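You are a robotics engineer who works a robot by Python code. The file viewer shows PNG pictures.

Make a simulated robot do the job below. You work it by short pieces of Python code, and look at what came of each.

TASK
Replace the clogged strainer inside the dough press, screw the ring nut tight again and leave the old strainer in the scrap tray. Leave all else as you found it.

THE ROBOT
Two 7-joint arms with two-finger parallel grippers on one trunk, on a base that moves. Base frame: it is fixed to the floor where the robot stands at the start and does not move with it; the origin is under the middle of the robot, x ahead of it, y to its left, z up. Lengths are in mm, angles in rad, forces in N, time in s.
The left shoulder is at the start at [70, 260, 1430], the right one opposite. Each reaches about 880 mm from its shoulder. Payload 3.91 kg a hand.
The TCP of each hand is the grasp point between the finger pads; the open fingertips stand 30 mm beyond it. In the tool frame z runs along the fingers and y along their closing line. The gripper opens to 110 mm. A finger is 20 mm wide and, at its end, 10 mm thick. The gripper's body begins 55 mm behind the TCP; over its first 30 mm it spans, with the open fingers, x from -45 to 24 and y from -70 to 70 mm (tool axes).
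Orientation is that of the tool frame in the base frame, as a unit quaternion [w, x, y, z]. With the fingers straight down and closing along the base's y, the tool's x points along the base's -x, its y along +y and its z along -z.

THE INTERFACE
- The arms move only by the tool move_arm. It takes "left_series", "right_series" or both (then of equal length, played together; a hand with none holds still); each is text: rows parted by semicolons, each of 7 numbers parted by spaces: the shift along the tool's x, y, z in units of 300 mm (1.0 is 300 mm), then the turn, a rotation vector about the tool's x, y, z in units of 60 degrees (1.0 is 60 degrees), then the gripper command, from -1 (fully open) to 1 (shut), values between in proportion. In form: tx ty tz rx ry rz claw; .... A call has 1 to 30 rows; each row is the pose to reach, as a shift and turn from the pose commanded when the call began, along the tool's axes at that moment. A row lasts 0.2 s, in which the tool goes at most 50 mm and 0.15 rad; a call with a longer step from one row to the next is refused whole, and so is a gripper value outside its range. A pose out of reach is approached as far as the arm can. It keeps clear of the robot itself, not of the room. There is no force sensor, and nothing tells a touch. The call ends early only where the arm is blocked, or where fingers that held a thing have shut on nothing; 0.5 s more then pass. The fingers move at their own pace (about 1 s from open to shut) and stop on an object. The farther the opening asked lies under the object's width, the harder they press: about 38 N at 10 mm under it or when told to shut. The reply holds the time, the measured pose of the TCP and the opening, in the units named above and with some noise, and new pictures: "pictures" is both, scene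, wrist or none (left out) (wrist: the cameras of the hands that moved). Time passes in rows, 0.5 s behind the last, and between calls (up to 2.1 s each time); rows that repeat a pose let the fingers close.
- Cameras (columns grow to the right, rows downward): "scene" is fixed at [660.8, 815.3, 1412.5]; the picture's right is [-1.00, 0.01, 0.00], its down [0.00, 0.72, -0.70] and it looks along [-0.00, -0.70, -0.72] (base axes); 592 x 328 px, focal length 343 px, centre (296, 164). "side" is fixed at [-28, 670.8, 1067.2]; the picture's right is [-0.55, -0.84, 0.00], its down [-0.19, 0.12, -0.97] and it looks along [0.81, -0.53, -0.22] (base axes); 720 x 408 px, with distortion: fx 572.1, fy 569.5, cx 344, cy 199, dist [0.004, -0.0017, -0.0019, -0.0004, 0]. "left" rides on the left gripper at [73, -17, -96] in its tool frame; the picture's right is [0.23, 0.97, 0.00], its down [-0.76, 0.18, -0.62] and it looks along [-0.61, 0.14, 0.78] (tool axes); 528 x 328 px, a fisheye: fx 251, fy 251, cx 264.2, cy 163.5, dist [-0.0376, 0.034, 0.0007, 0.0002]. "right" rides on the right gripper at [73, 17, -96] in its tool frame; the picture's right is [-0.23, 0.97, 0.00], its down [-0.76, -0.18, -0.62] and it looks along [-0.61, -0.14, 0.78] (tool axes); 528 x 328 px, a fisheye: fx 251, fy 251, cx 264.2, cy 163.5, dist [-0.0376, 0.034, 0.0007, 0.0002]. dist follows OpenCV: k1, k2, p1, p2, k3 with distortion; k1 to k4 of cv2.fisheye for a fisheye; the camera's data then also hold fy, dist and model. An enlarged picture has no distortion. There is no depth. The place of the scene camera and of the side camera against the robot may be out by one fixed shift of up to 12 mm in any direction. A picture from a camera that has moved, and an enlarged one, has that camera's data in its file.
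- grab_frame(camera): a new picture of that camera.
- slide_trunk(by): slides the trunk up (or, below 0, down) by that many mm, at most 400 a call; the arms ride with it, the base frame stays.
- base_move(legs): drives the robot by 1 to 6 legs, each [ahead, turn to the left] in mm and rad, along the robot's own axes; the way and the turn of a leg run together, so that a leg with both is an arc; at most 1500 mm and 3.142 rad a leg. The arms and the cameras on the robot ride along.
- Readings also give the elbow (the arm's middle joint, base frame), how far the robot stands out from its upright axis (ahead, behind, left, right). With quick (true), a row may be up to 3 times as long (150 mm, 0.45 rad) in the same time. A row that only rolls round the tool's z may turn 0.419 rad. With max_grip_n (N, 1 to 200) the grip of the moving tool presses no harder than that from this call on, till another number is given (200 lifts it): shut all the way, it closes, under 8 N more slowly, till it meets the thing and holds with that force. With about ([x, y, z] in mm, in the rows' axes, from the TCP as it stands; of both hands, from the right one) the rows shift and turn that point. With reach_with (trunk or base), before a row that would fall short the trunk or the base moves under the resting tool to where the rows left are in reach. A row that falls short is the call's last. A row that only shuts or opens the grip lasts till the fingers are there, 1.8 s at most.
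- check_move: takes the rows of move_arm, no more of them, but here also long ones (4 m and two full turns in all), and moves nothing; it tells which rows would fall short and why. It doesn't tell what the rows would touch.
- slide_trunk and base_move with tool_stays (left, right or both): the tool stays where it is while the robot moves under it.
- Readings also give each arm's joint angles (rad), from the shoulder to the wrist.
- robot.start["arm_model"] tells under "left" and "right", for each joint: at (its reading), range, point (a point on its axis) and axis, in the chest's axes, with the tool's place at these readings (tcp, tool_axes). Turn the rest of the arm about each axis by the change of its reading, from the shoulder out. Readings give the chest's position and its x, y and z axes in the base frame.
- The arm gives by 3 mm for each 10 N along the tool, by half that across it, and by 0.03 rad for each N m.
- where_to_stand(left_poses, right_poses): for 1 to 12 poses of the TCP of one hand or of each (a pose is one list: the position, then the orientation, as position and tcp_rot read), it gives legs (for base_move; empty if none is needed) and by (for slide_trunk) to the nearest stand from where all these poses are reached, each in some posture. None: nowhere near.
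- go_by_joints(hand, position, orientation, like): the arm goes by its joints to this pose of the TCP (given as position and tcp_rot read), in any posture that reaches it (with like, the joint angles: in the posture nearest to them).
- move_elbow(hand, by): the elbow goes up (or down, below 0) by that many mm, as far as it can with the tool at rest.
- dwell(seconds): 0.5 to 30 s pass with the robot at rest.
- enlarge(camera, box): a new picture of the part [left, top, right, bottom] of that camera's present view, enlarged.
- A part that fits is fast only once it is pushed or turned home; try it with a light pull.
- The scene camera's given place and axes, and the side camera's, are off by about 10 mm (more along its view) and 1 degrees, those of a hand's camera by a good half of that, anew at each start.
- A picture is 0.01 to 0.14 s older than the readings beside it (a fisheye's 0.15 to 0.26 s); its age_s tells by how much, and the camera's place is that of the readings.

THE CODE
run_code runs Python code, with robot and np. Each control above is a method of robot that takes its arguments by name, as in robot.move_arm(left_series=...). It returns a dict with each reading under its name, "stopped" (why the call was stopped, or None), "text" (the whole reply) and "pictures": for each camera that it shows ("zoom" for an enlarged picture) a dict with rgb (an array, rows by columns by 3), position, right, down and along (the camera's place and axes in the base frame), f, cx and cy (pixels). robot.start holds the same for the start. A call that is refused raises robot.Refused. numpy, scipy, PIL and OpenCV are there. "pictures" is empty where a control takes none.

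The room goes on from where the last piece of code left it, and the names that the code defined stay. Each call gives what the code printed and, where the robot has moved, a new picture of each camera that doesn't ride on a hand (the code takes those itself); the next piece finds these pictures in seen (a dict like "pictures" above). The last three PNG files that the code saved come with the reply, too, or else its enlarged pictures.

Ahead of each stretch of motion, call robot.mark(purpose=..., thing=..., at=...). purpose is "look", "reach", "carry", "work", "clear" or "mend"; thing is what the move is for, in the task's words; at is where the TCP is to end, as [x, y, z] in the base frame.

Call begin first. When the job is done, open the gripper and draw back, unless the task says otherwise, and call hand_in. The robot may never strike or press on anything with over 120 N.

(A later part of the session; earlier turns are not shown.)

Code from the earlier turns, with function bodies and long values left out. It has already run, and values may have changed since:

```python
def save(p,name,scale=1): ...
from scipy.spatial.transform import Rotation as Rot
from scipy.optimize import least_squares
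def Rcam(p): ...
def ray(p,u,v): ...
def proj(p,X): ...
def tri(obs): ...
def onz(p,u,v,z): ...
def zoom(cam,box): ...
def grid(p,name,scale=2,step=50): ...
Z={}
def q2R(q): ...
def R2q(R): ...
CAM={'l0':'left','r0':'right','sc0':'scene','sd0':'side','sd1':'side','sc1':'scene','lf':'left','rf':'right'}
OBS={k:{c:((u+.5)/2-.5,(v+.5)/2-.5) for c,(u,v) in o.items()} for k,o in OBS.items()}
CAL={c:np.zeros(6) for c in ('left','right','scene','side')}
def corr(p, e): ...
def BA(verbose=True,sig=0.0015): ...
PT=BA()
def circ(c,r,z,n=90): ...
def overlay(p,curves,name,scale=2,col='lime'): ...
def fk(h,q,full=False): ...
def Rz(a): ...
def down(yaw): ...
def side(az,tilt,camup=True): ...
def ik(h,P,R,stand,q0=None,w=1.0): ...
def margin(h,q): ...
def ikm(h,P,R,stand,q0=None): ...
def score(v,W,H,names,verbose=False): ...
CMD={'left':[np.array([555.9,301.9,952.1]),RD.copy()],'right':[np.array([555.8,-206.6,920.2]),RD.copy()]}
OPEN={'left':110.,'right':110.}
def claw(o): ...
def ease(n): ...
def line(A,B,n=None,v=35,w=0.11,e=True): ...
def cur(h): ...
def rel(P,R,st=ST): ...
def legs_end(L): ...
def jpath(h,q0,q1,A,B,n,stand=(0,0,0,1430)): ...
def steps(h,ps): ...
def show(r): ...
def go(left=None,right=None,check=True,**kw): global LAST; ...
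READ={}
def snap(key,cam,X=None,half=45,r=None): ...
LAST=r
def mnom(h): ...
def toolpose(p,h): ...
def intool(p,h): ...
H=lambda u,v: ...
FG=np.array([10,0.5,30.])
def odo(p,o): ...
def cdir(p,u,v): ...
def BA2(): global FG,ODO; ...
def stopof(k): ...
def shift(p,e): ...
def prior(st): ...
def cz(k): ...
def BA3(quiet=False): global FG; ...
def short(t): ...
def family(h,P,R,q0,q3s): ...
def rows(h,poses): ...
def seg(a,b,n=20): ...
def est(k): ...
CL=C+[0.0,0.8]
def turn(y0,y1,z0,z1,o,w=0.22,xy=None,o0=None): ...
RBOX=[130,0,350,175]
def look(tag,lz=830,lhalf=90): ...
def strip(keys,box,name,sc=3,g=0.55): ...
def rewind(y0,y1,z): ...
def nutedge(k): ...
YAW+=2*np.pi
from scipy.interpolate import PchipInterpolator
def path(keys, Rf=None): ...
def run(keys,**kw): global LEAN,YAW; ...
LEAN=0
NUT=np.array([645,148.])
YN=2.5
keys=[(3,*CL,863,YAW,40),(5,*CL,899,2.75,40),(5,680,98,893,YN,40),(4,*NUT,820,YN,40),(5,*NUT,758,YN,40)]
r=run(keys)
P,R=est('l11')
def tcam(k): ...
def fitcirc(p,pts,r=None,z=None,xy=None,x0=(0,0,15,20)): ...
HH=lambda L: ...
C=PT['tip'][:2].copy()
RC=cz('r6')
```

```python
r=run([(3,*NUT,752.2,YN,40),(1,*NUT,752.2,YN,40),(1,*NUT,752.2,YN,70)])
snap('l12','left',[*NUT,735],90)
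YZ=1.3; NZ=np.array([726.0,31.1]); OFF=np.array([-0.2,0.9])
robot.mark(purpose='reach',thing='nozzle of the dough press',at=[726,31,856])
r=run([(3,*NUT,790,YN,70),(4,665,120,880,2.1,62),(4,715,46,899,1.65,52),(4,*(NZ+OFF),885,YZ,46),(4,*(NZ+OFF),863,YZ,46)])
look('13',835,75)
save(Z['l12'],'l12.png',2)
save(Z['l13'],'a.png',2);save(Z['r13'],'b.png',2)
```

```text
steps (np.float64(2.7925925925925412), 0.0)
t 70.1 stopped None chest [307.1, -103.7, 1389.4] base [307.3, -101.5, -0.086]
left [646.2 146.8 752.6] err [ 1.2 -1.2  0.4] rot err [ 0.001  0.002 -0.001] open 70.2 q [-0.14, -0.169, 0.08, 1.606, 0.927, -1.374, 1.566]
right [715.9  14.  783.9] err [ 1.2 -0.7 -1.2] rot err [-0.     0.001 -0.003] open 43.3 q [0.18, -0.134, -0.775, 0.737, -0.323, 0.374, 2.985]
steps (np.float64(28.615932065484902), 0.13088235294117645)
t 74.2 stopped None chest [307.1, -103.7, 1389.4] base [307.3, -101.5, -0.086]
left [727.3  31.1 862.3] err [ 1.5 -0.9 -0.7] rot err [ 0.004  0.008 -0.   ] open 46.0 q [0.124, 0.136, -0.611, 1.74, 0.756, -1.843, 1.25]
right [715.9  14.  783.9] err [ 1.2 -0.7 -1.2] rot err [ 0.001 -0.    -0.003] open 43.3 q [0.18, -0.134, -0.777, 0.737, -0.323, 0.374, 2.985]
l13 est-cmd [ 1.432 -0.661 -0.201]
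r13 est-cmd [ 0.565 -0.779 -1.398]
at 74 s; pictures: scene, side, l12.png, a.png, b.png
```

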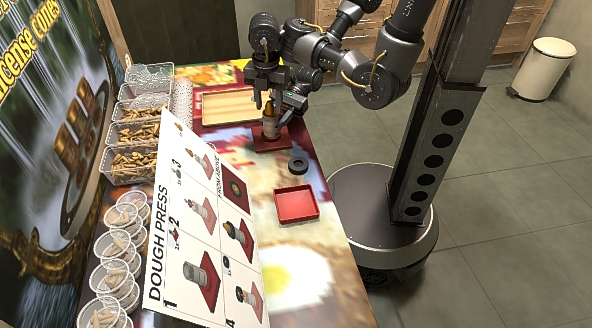

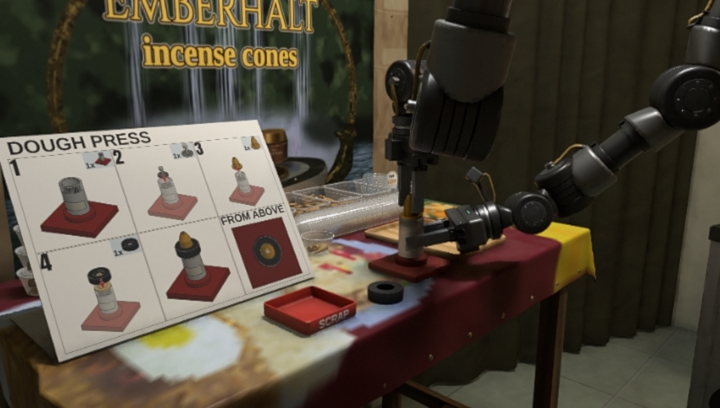

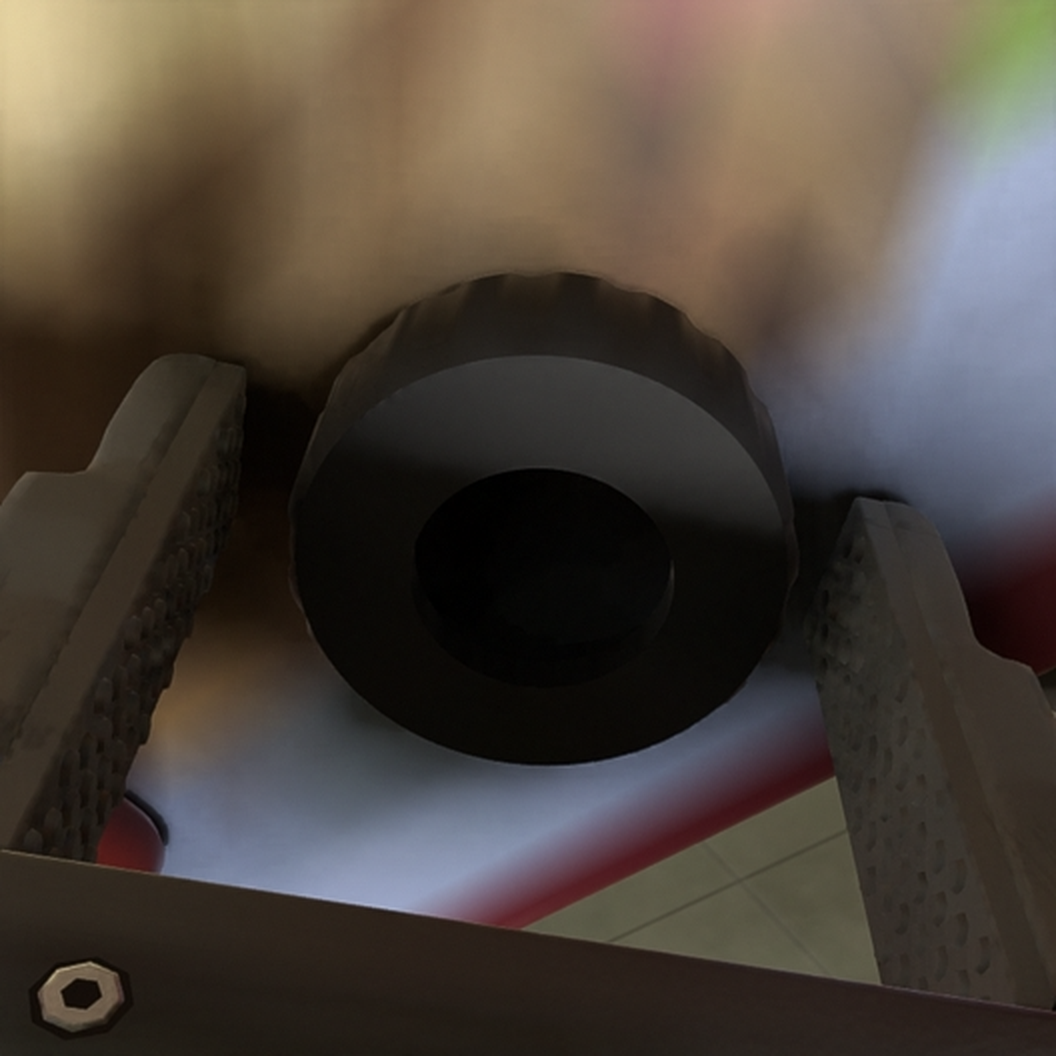

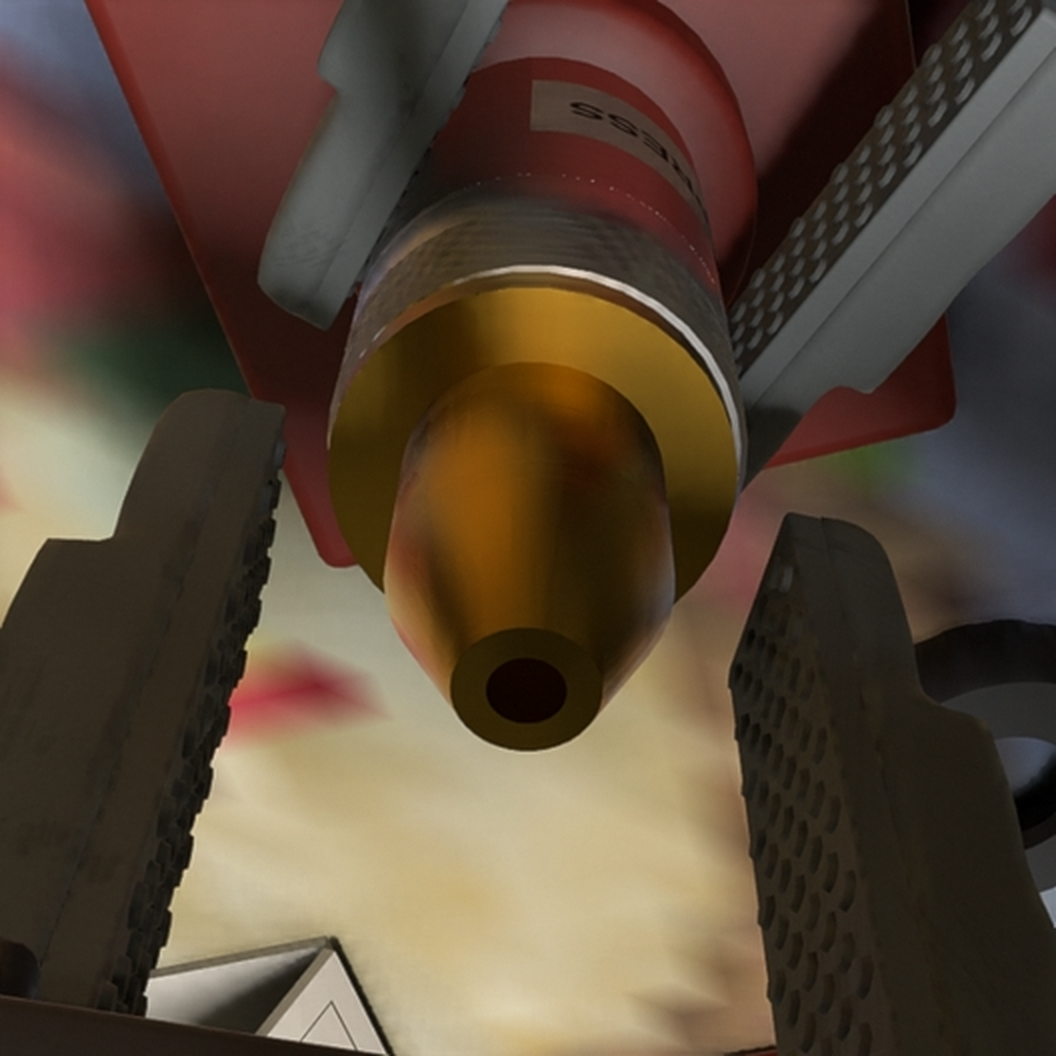

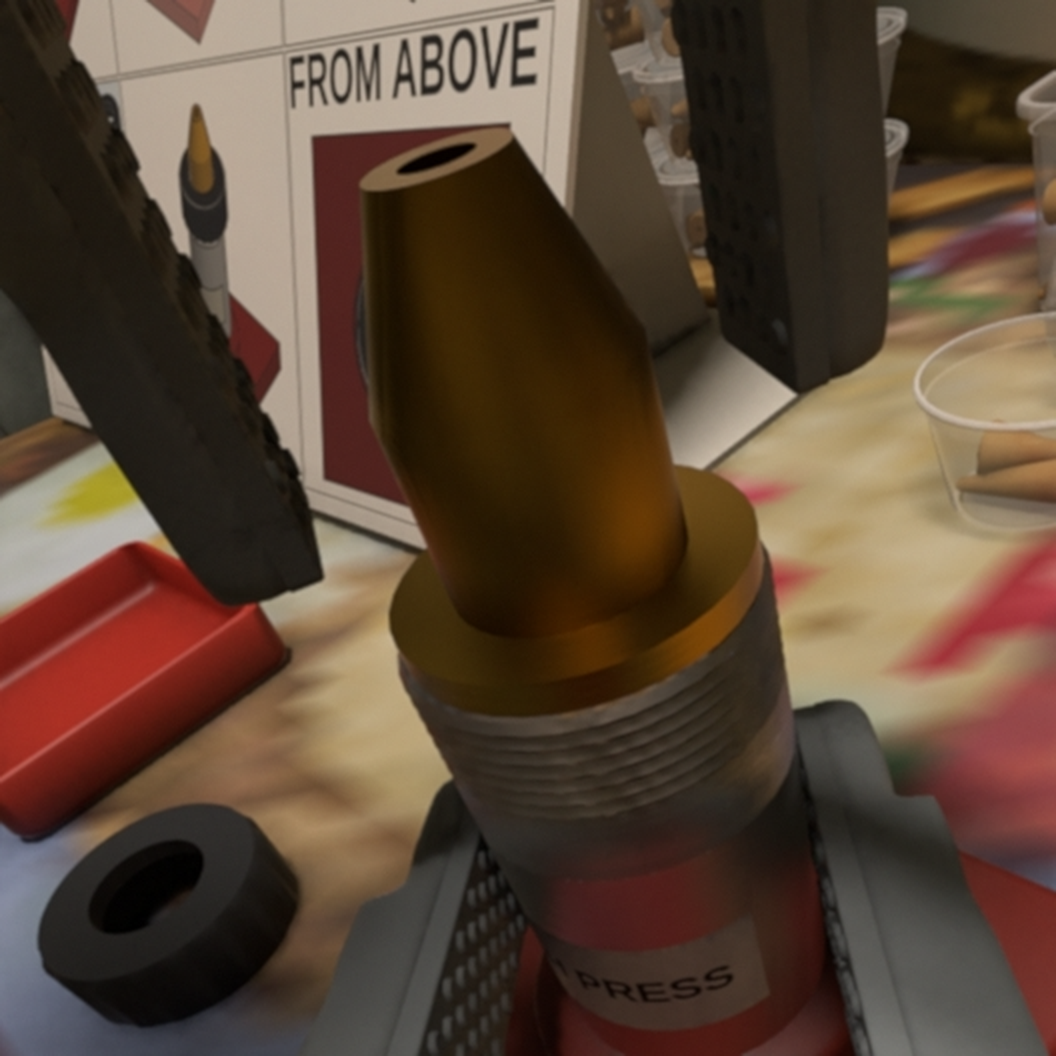

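```python
print('nut after release',fitcirc(tcam('l12'),HH([(540,355),(555,765),(370,407),(720,428),(400,722),(700,718)]),r=26.92))
print('tip in tool',onz(tcam('l13'),*H(526,690),3.4))
print('flange in tool',fitcirc(tcam('l13'),HH([(540,287),(330,470),(738,485),(384,592),(678,602)]),r=20.87,x0=(0,0,39,21)))
def handfrom(cornerobs,R,o,p=None,extra=()):
    p=RC if p is None else p; A=np.zeros((3,3));b=np.zeros(3); L=[]
    for sx,sy,u,v in cornerobs:
        o_,d=ray(p,*H(u,v)); L.append((o_-R@np.array([sx*FG[0],sy*(o/2+FG[1]),FG[2]]),d))
    for k,uv,X in extra:
        o_,d=ray(tcam(k),*H(*uv)); L.append((np.array(X)-R@o_,R@d))
    for o_,d in L: M=np.eye(3)-np.outer(d,d);A+=M;b+=M@o_
    X=np.linalg.solve(A,b); return X,[round(float(np.linalg.norm(np.cross(X-o_,d))),2) for o_,d in L]
print(handfrom([(1,1,323,579),(1,-1,797,394),(-1,-1,721,338)],est('l13')[1],46,extra=[('l13',(526,690),[726.1,31.15,859.6])]),CMD['left'][0])
z=zoom('left',[0,0,527,327]); print(z['age_s'], toolpose(z,'left')[0],toolpose(Z['l13'],'left')[0])
z=zoom('right',RBOX); print(np.abs(z['rgb'].astype(float)-Z['r13']['rgb']).mean()); save(z,'a.png',2)
```

```text
nut after release (array([-1.066,  0.16 , 14.714, 26.92 ]), np.float64(0.3))
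tip in tool [2.186 0.665 3.4  ]
flange in tool (array([ 0.745,  0.864, 41.359, 20.87 ]), np.float64(0.04))
(array([727.156,  31.065, 865.412]), [0.24, 0.24, 0.21, 0.21]) [725.8  32.  863. ]
0.213 [727.164  31.577 863.297] [727.164  31.577 863.297]
6.915169689317416
at 74 s; pictures: a.png
```

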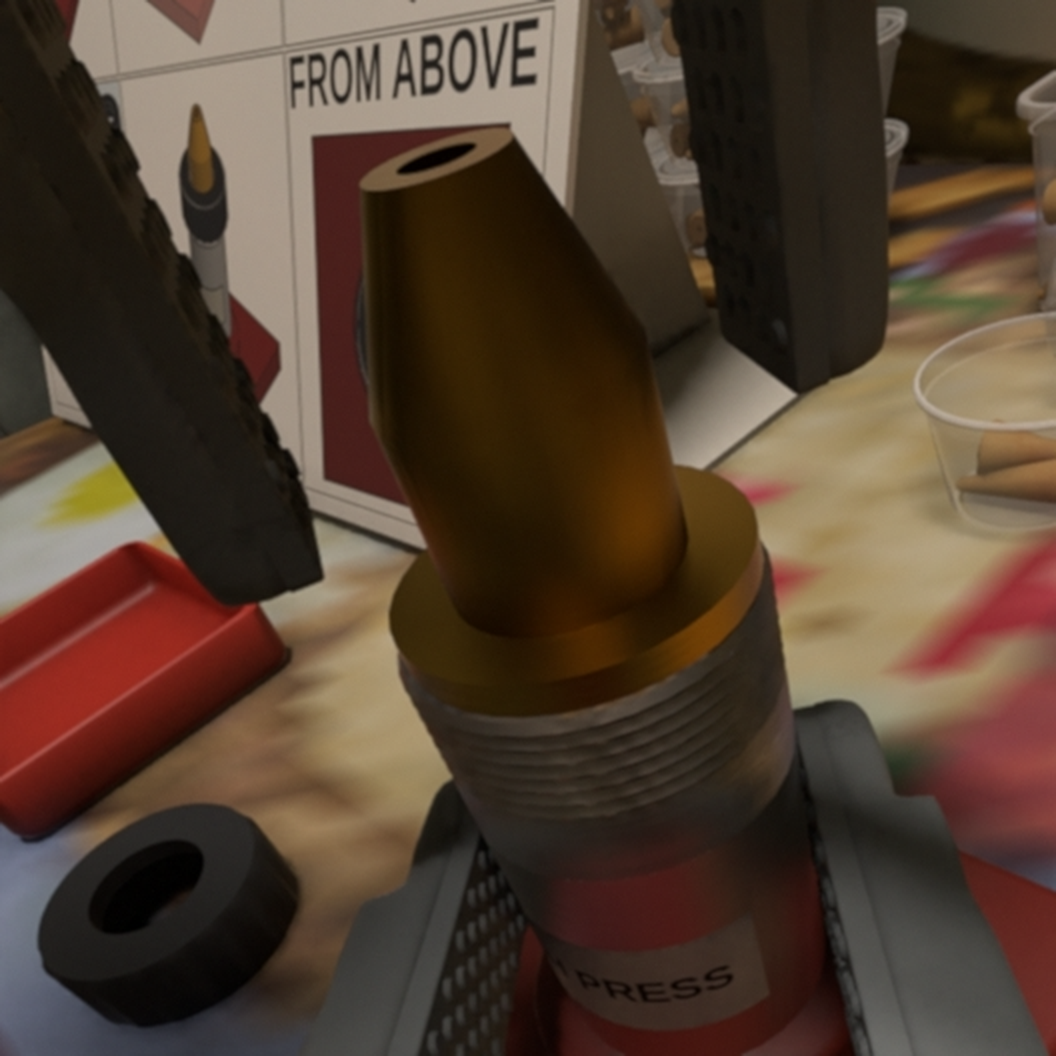

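```python
OFF=np.array([-1.3,0.9]); NZ=np.array([726.1,31.15]); G=NZ+OFF
r=run([(3,*G,856,YZ,42),(1,*G,856,YZ,42),(1,*G,856,YZ,14)])
snap('l14','left',[*NZ,835],75)
assert 23<r['left_opening']<29
robot.mark(purpose='carry',thing='nozzle of the dough press',at=[730,160,760])
r=run([(3,*G,866,YZ,14),(4,*G,895,YZ,14),(1,*G,896,YZ,14)])
look('15',860,85)
```

```text
steps (np.float64(3.4046733193541865), 0.0)
t 75.9 stopped None chest [307.0, -103.7, 1389.4] base [307.3, -101.5, -0.086]
left [725.3  32.1 855.5] err [ 0.5  0.1 -0.5] rot err [ 0.002  0.007 -0.   ] open 26.0 q [0.112, 0.126, -0.597, 1.724, 0.757, -1.819, 1.234]
right [715.9  14.  783.9] err [ 1.2 -0.7 -1.2] rot err [ 0.001 -0.    -0.   ] open 43.3 q [0.18, -0.134, -0.777, 0.737, -0.325, 0.374, 2.985]
steps (np.float64(9.211286264205114), 0.0)
t 77.7 stopped None chest [307.2, -103.7, 1389.4] base [307.2, -101.5, -0.086]
left [725.   31.1 896. ] err [ 0.2 -0.9  0. ] rot err [ 0.002  0.004 -0.   ] open 26.0 q [0.162, 0.192, -0.668, 1.847, 0.737, -1.951, 1.339]
right [715.9  14.  783.9] err [ 1.2 -0.7 -1.2] rot err [ 0.001 -0.    -0.   ] open 43.3 q [0.18, -0.134, -0.777, 0.737, -0.323, 0.374, 2.985]
l15 est-cmd [-0.404 -0.801  0.082]
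r15 est-cmd [ 0.569 -0.768 -1.438]
at 78 s; pictures: scene, side, a.png, b.png, c.png
```

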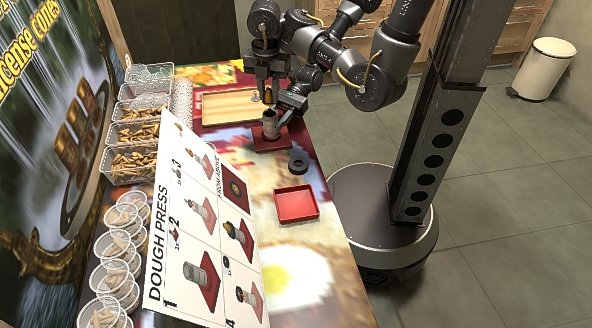

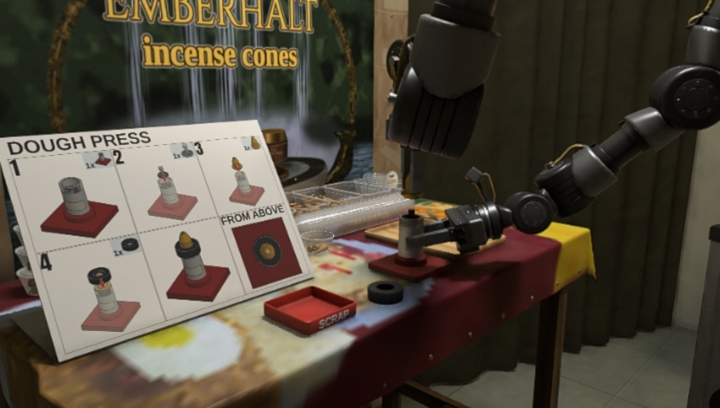

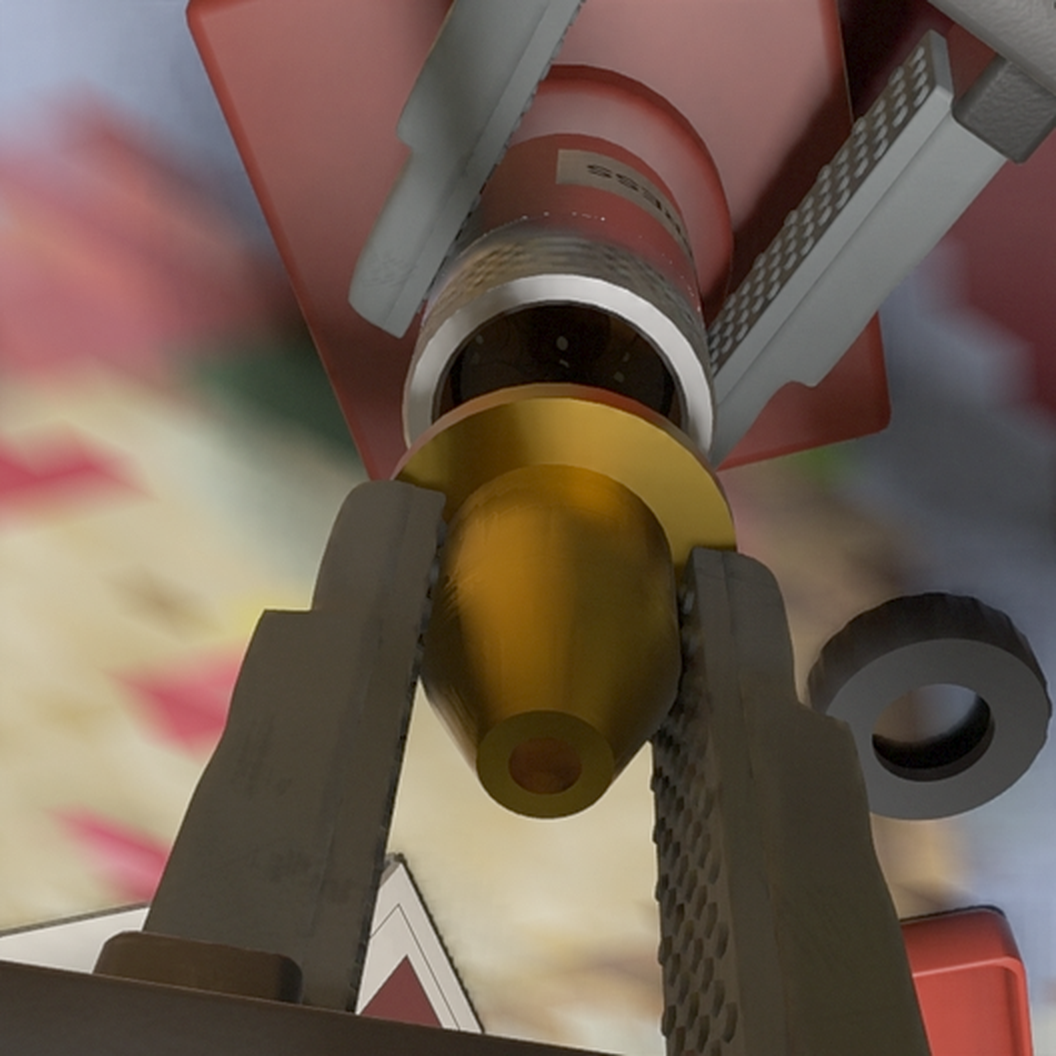

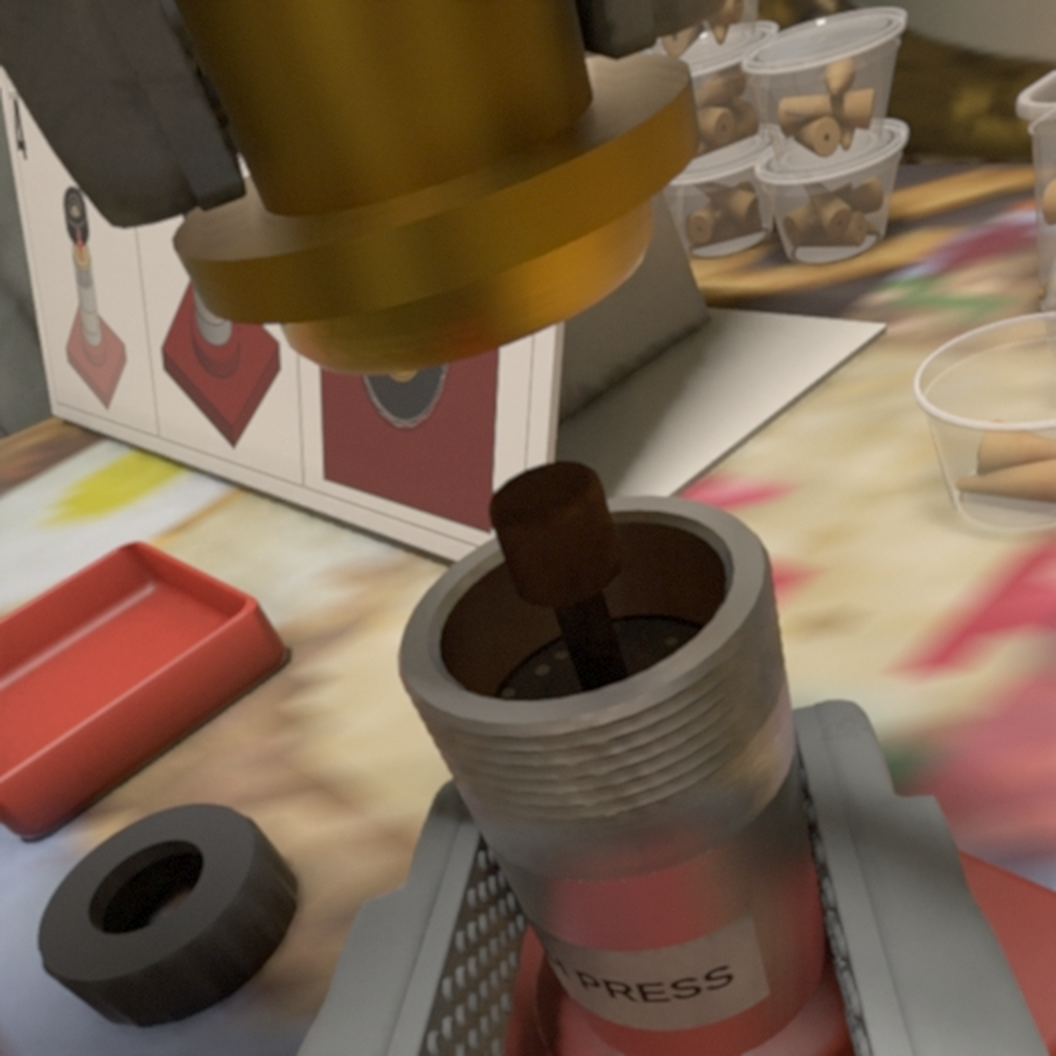

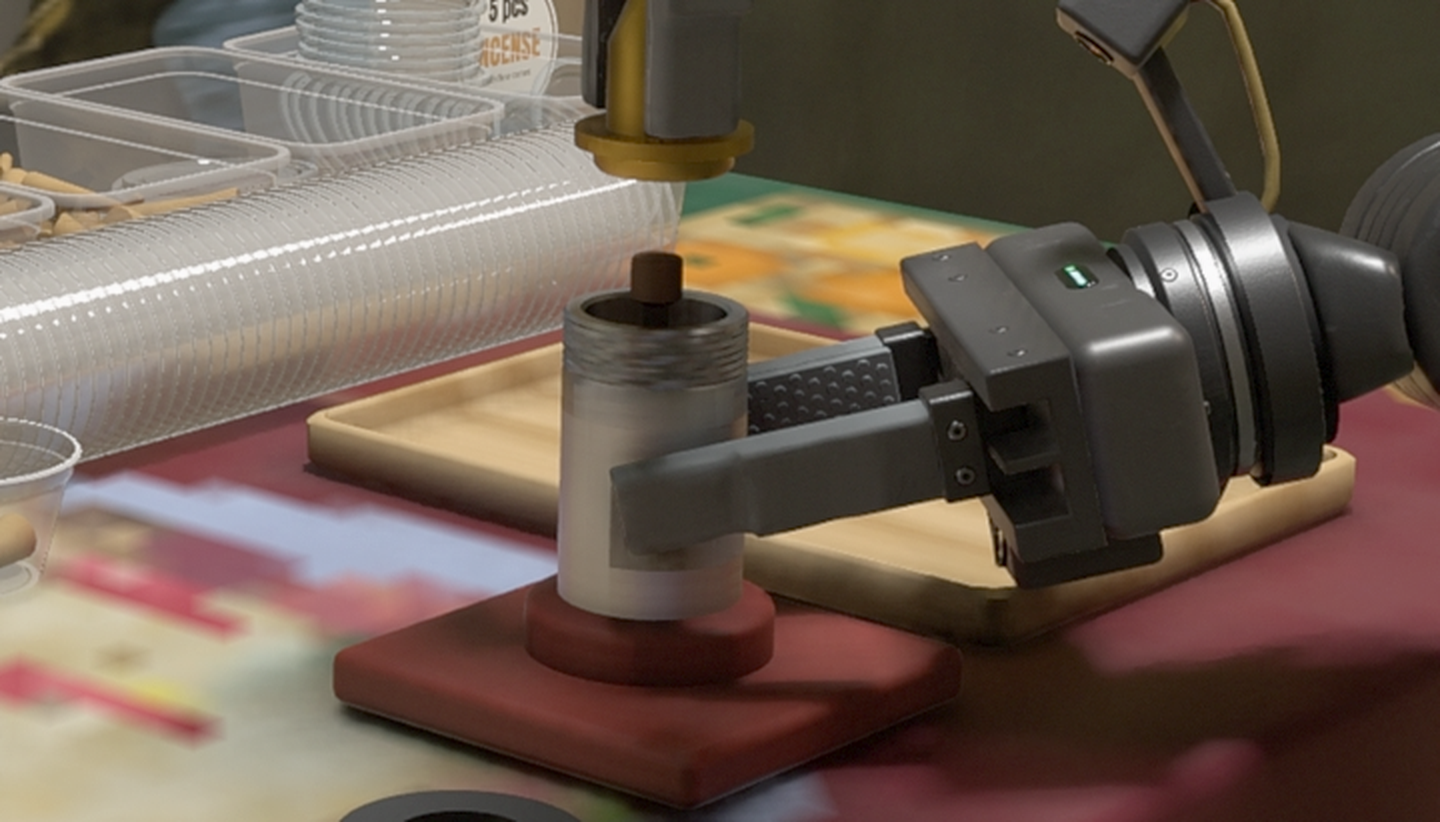

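```python
RB2=[190,65,320,170]
Z['r15b']=zoom('right',RB2);CAM['r15b']='right'
def rcam(k):
    p=dict(RC); 
    for a in ('f','cx','cy','rgb'): p[a]=Z[k][a]
    return p
def gam(p,g=0.6): q=dict(p); q['rgb']=(255*(p['rgb']/255.)**g).astype(np.uint8); return q
print('bore',fitcirc(RC,HH([(441,652),(520,700),(727,575),(660,521),(640,675),(500,565)]),xy=C,x0=(0,0,820,17)))
print('flange top',fitcirc(RC,HH([(174,240),(240,261),(690,72),(640,53),(480,205)]),r=20.87,x0=(726,31,863,21)))
print('spigot',fitcirc(RC,HH([(300,353),(380,375),(560,318),(645,250)]),xy=[724.6,31],x0=(726,31,853,16)))
print('knob',tri([(RC,*H(547,492)),(cz('sd15'),*H(657.5,257))]))
print('tip in tool',onz(tcam('l15'),*H(545,764),-3.8))
Z['sd15b']=zoom('side',[370,175,450,235]);CAM['sd15b']='side'
cur_=[circ(C,17.3,819.5),circ(C,22,818.7),circ(C,6,832),circ(C,6,822.5),circ(C,16.4,806.5)]
overlay(gam(rcam('r15b')),cur_,'a.png'); save(gam(Z['r15b']),'b.png',2)
overlay(gam(cz('sd15b')),cur_+[circ([724.4,30.6],16.5,854.6),circ([724.4,30.6],20.9,863.6)],'c.png')
```

```text
bore (array([725.543,  30.575, 818.465,  16.826]), np.float64(0.45))
flange top (array([724.84 ,  28.549, 860.743,  20.87 ]), np.float64(0.49))
spigot (array([724.6  ,  31.   , 850.62 ,  15.737]), np.float64(0.76))
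knob (array([725.932,  30.51 , 831.528]), [0.1, 0.1])
tip in tool [ 1.646 -0.138 -3.8  ]
at 78 s; pictures: a.png, b.png, c.png
```

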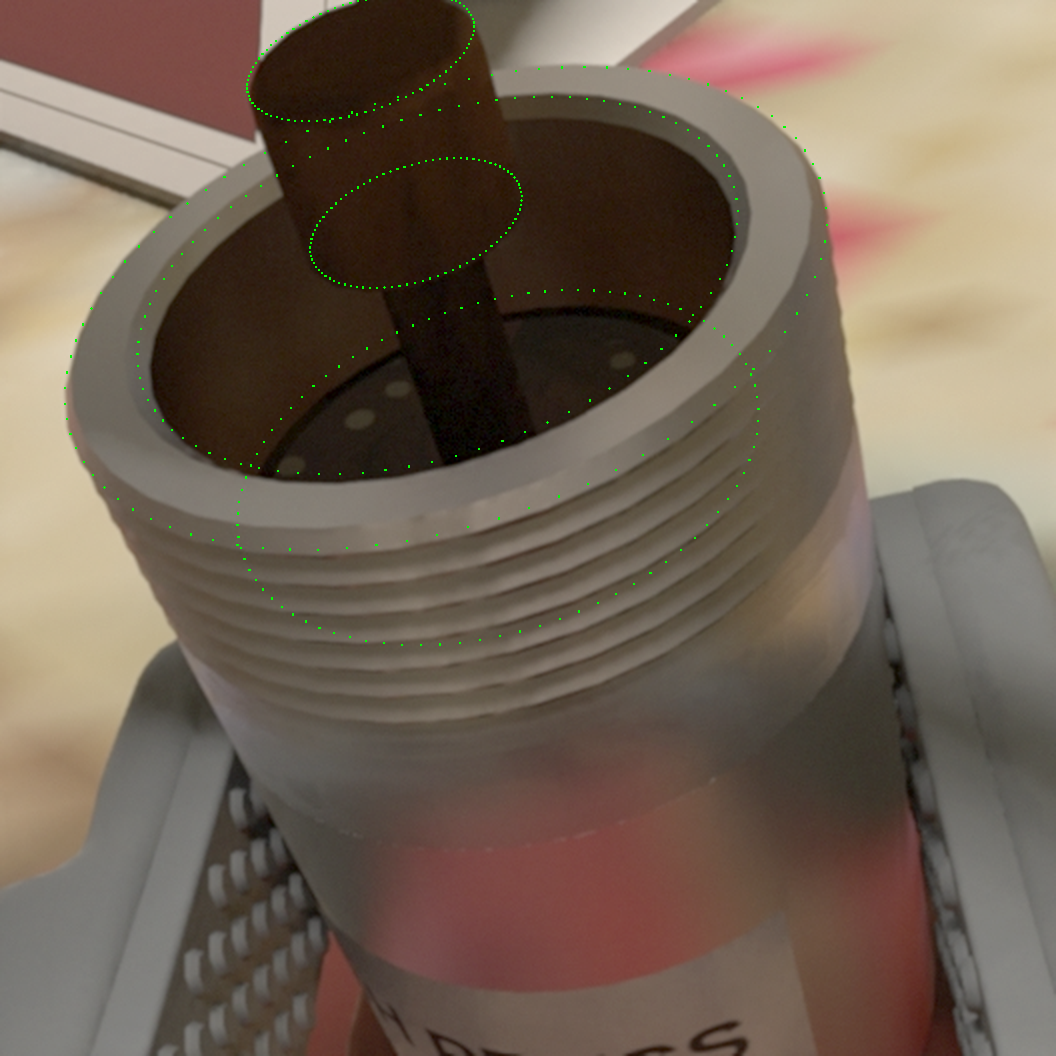

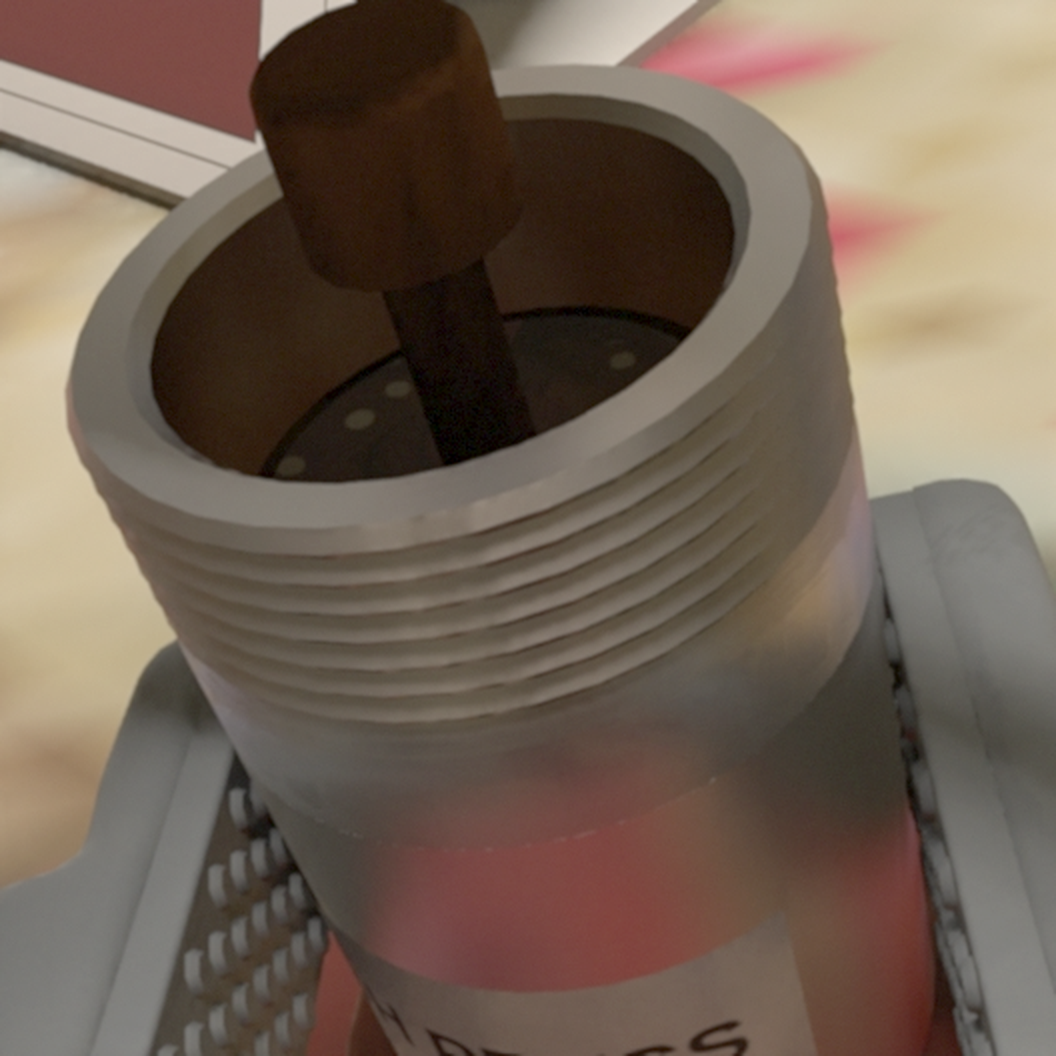

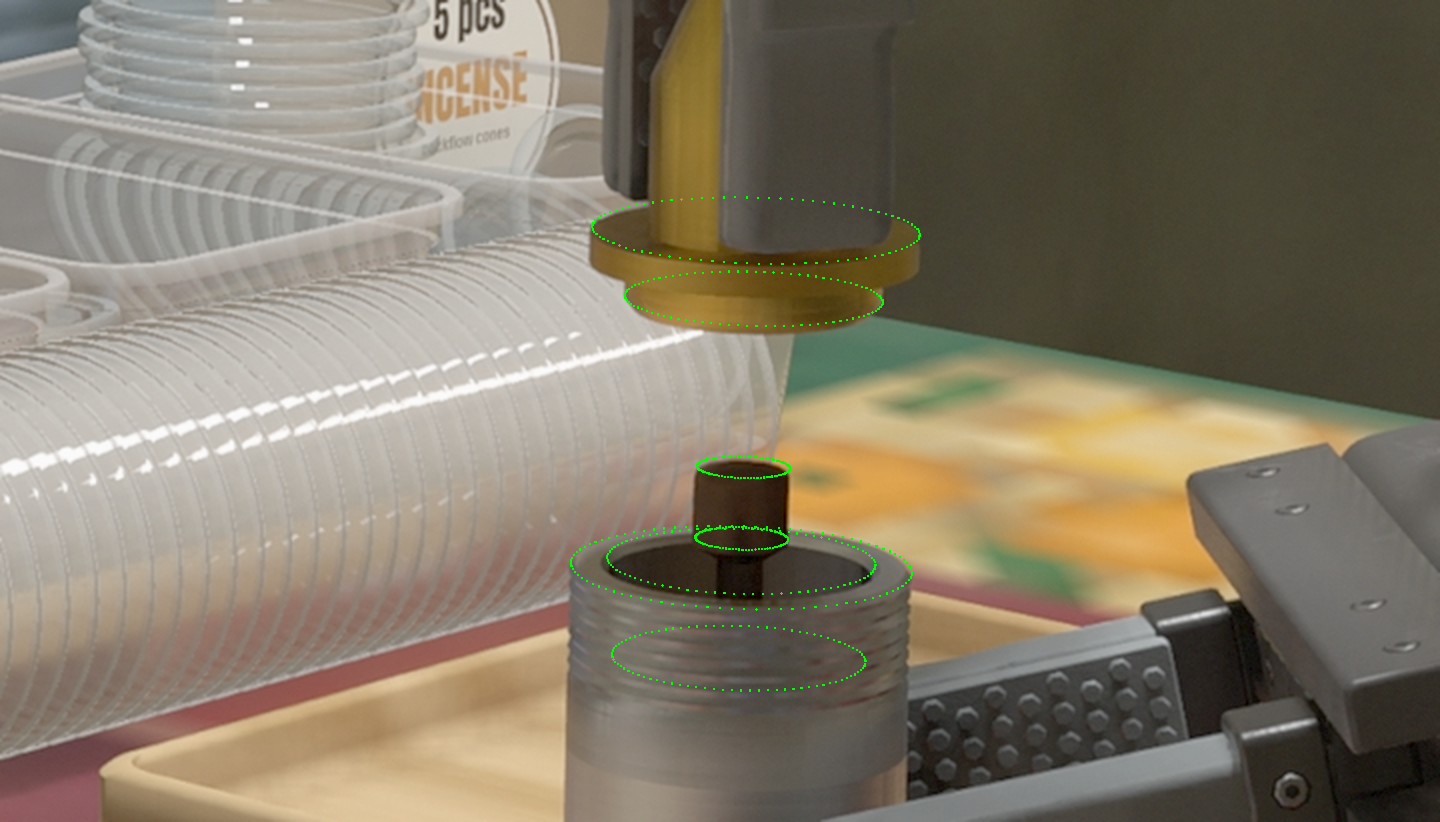

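```python
NOZ=np.array([724,160.]); KO=np.array([725.8,30.6])
r=run([(4,724,125,875,YZ,14),(4,*NOZ,795,YZ,14),(4,*NOZ,761,YZ,14),(2,*NOZ,759.8,YZ,14),(1,*NOZ,759.8,YZ,44)])
snap('l16','left',[*NOZ,745],75)
robot.mark(purpose='reach',thing='clogged strainer',at=[726,31,852])
G=KO+OFF
r=run([(4,*NOZ,805,YZ,44),(4,724,115,868,YZ,38),(4,*G,875,YZ,30),(3,*G,857,YZ,28),(2,*G,855,YZ,28)])
def look2(tag,lz=825,lhalf=60):
    snap('l'+tag,'left',np.r_[C,lz],lhalf)
    Z['r'+tag]=zoom('right',[160,20,330,165]);CAM['r'+tag]='right';READ['r'+tag]=LAST
    Z['sd'+tag]=zoom('side',[370,180,450,240]);CAM['sd'+tag]='side'
    for k,f in (('l','a.png'),('r','b.png'),('sd','c.png')): save(gam(Z[k+tag]),f,2)
    for k in ('l'+tag,'r'+tag): print(k,'est-cmd',est(k)[0]-CMD[CAM[k]][0])
look2('17')
```

```text
steps (np.float64(31.87020992308462), 0.0)
t 81.2 stopped None chest [307.1, -103.7, 1389.3] base [307.3, -101.5, -0.086]
left [724.  159.5 759. ] err [ 0.  -0.5 -0.8] rot err [0.    0.    0.001] open 44.3 q [0.023, -0.077, 0.072, 1.456, 0.684, -1.447, 0.637]
right [715.9  14.  783.9] err [ 1.2 -0.7 -1.2] rot err [ 0.001 -0.002 -0.003] open 43.3 q [0.18, -0.134, -0.775, 0.737, -0.323, 0.374, 2.985]
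steps (np.float64(27.87755511520178), 0.0)
t 84.7 stopped None chest [307.1, -103.7, 1389.2] base [307.3, -101.5, -0.086]
left [726.   31.8 854.2] err [ 1.5  0.3 -0.8] rot err [-0.004  0.002  0.003] open 28.2 q [0.12, 0.131, -0.618, 1.719, 0.813, -1.817, 1.203]
right [715.9  14.1 783.9] err [ 1.2 -0.6 -1.2] rot err [ 0.001 -0.002 -0.003] open 43.3 q [0.18, -0.134, -0.775, 0.738, -0.323, 0.372, 2.985]
l17 est-cmd [ 1.03   0.72  -0.644]
r17 est-cmd [ 0.581 -0.679 -1.443]
at 85 s; pictures: scene, side, a.png, b.png, c.png
```

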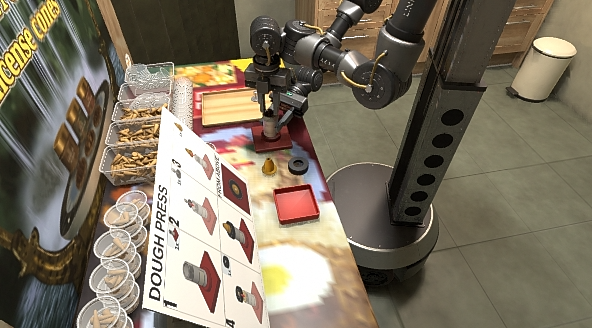

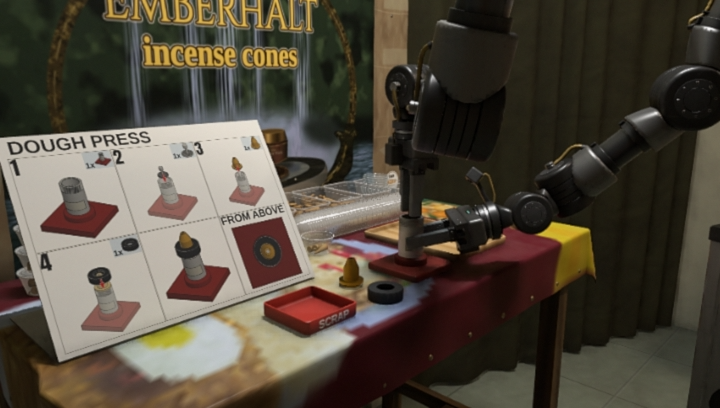

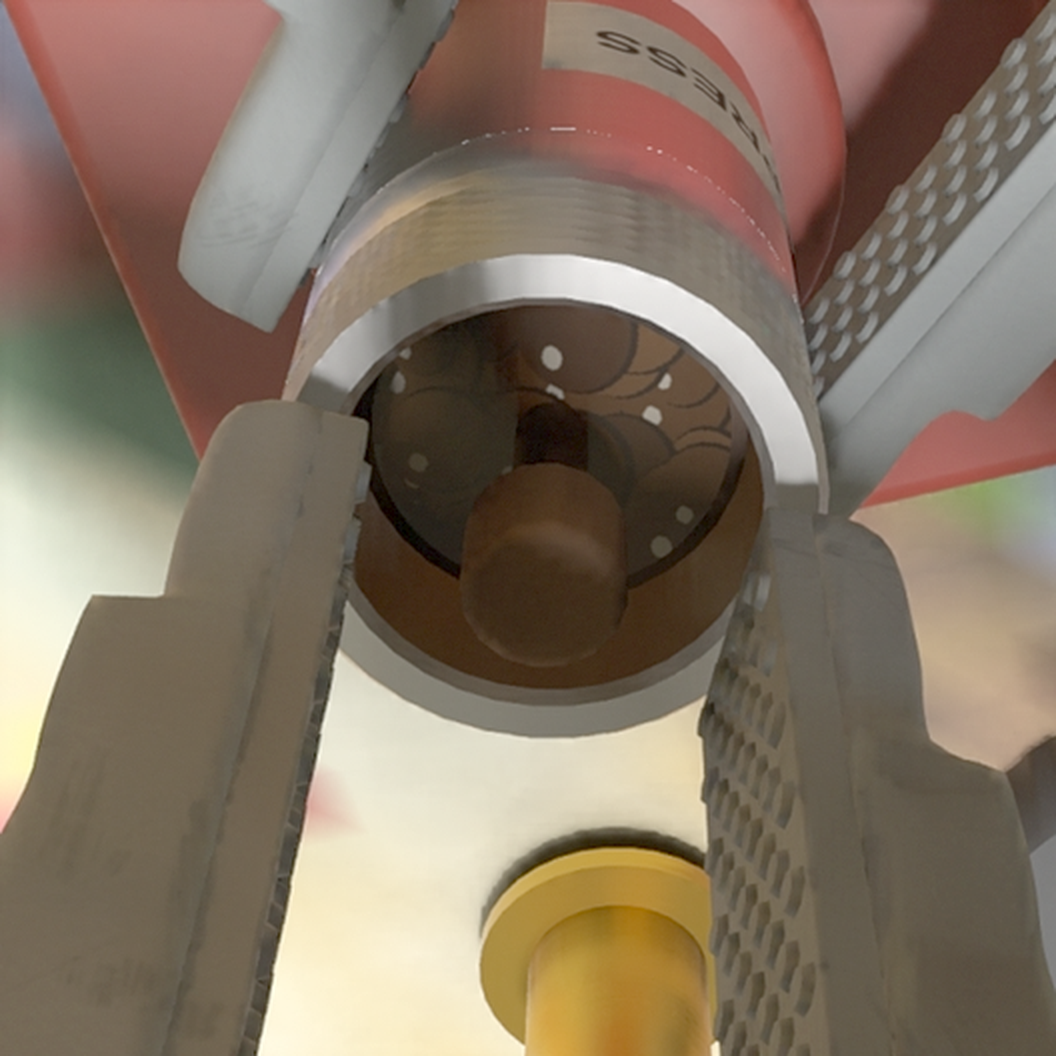

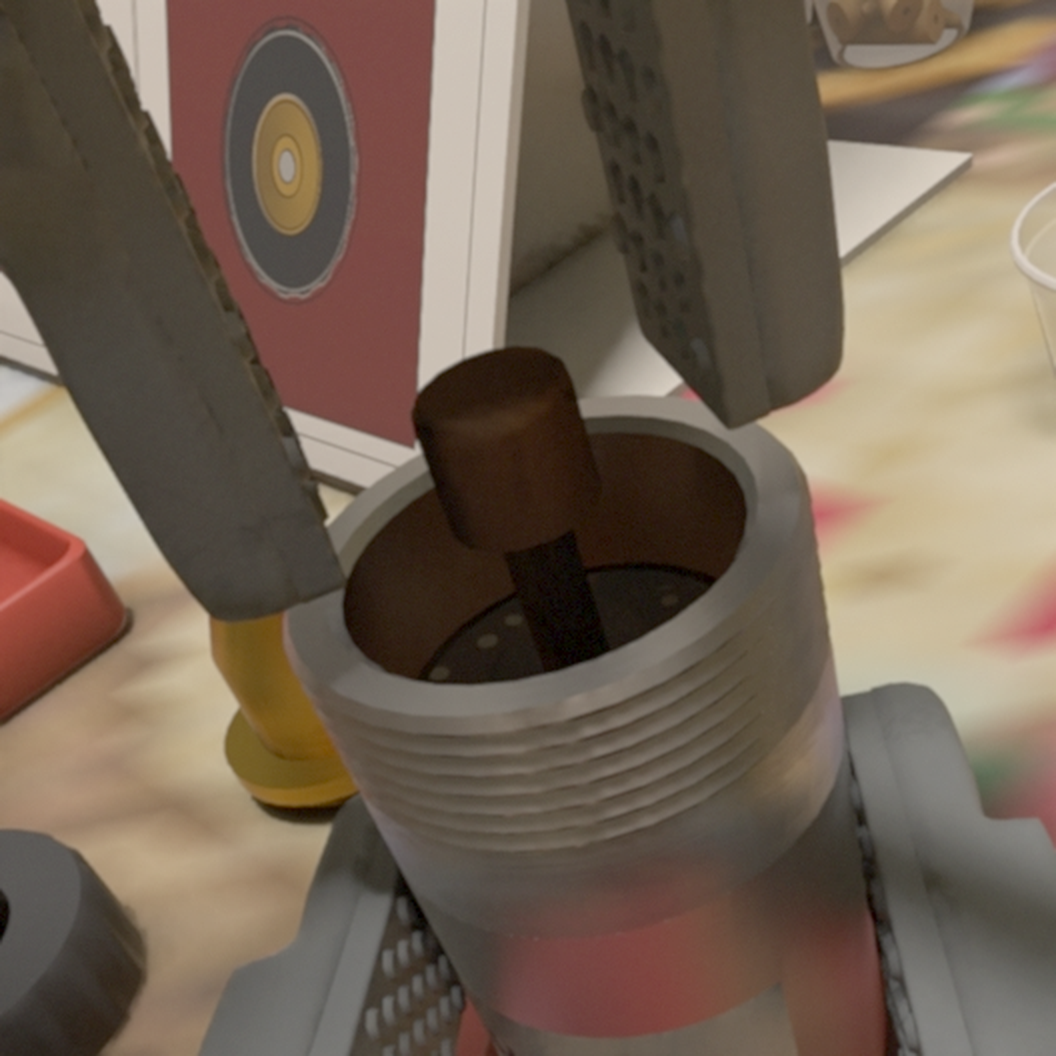

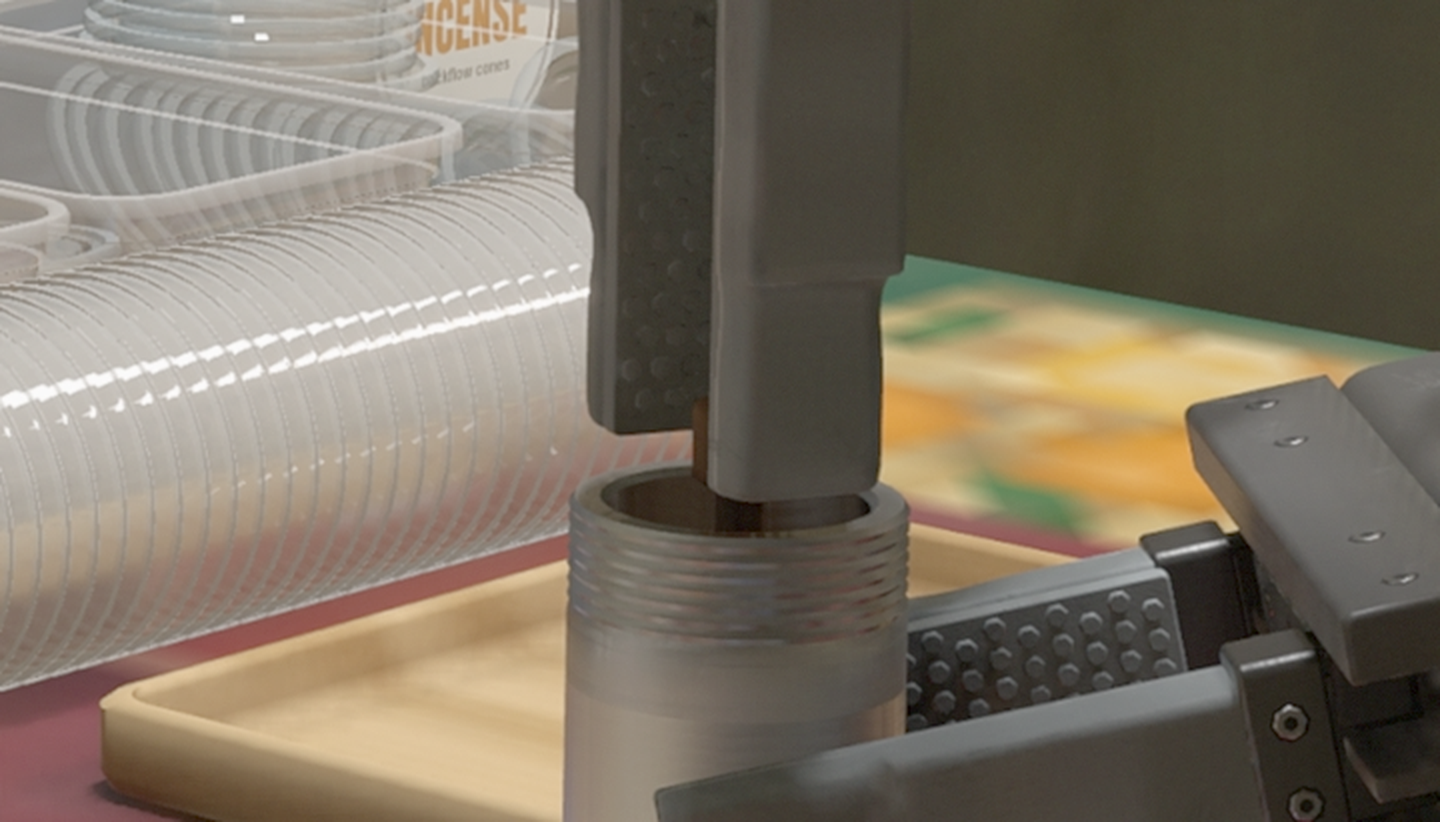

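```python
print(handfrom([(1,1,346,586),(1,-1,731,429),(-1,-1,641,333)],est('l17')[1],28.2,p=rcam('r17'),extra=[('l17',(544,600),[*KO,831.5])]),CMD['left'][0])
print('barrel in tool',fitcirc(tcam('l17'),HH([(555,254),(555,738),(400,295),(740,318),(370,673),(700,701)]),r=21.2,x0=(0,0,35,21)))
K=PT['knob']
def lean(y,l): return down(y)@Rot.from_rotvec([0,l,0]).as_matrix()
for y in (0.9,1.3,1.6):
  for ln in (0,0.1,0.2,0.3):
    ps=[([*C,880],lean(1.3,0),28),([655,275,850],lean(1.3,0),28),([655,275,772],lean(1.3,0),28),([655,275,830],lean(1.3,0),28),([*C,880],lean(y,ln),28),([760,-70,870],lean(y,ln),28),([780,-140,840],lean(y,ln),28),([K[0],K[1],810],lean(y,ln),28),([K[0],K[1],774],lean(y,ln),28),([K[0],K[1],810],lean(y,ln),28),([760,-70,870],lean(y,ln),28),([*C,880],lean(y,ln),28),([*C,852],lean(y,ln),28)]
    print(y,ln,short(robot.check_move(left_series=rows('left',ps))['text']))
```

```text
(array([725.848,  31.565, 856.342]), [0.15, 0.16, 0.21, 0.22]) [724.5  31.5 855. ]
barrel in tool (array([ 1.216,  0.396, 36.956, 21.2  ]), np.float64(0.18))
0.9 0 left : row 7, 8.., 11 (row 7: BODY; short by 45.0 mm and 0.0 rad; other)
0.9 0.1 left : row 7, 8.., 11 (row 7: BODY; short by 62.0 mm and 0.0 rad; other)
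0.9 0.2 left : row 7, 8.., 11 (row 7: BODY; short by 78.0 mm and 0.0 rad; other)
0.9 0.3 left : row 6, 7.., 11 (row 6: BODY; short by 36.0 mm and 0.0 rad; other)
1.3 0 left : row 7, 8.., 11 (row 7: BODY; short by 47.0 mm and 0.0 rad; other)
1.3 0.1 left : row 7, 8.., 11 (row 7: BODY; short by 62.0 mm and 0.0 rad; other)
1.3 0.2 left : row 7, 8.., 11 (row 7: BODY; short by 79.0 mm and 0.0 rad; other)
1.3 0.3 left : row 6, 7.., 11 (row 6: BODY; short by 24.0 mm and 0.0 rad; other)
1.6 0 left : row 7, 8.., 11 (row 7: BODY; short by 48.0 mm and 0.0 rad; other)
1.6 0.1 left : row 7, 8.., 11 (row 7: BODY; short by 61.0 mm and 0.0 rad; other)
1.6 0.2 left : row 7, 8.., 11 (row 7: BODY; short by 79.0 mm and 0.0 rad; other)
1.6 0.3 left : row 6, 7.., 11 (row 6: BODY; short by 30.0 mm and 0.0 rad; other)
at 85 s; pictures: scene, side
```

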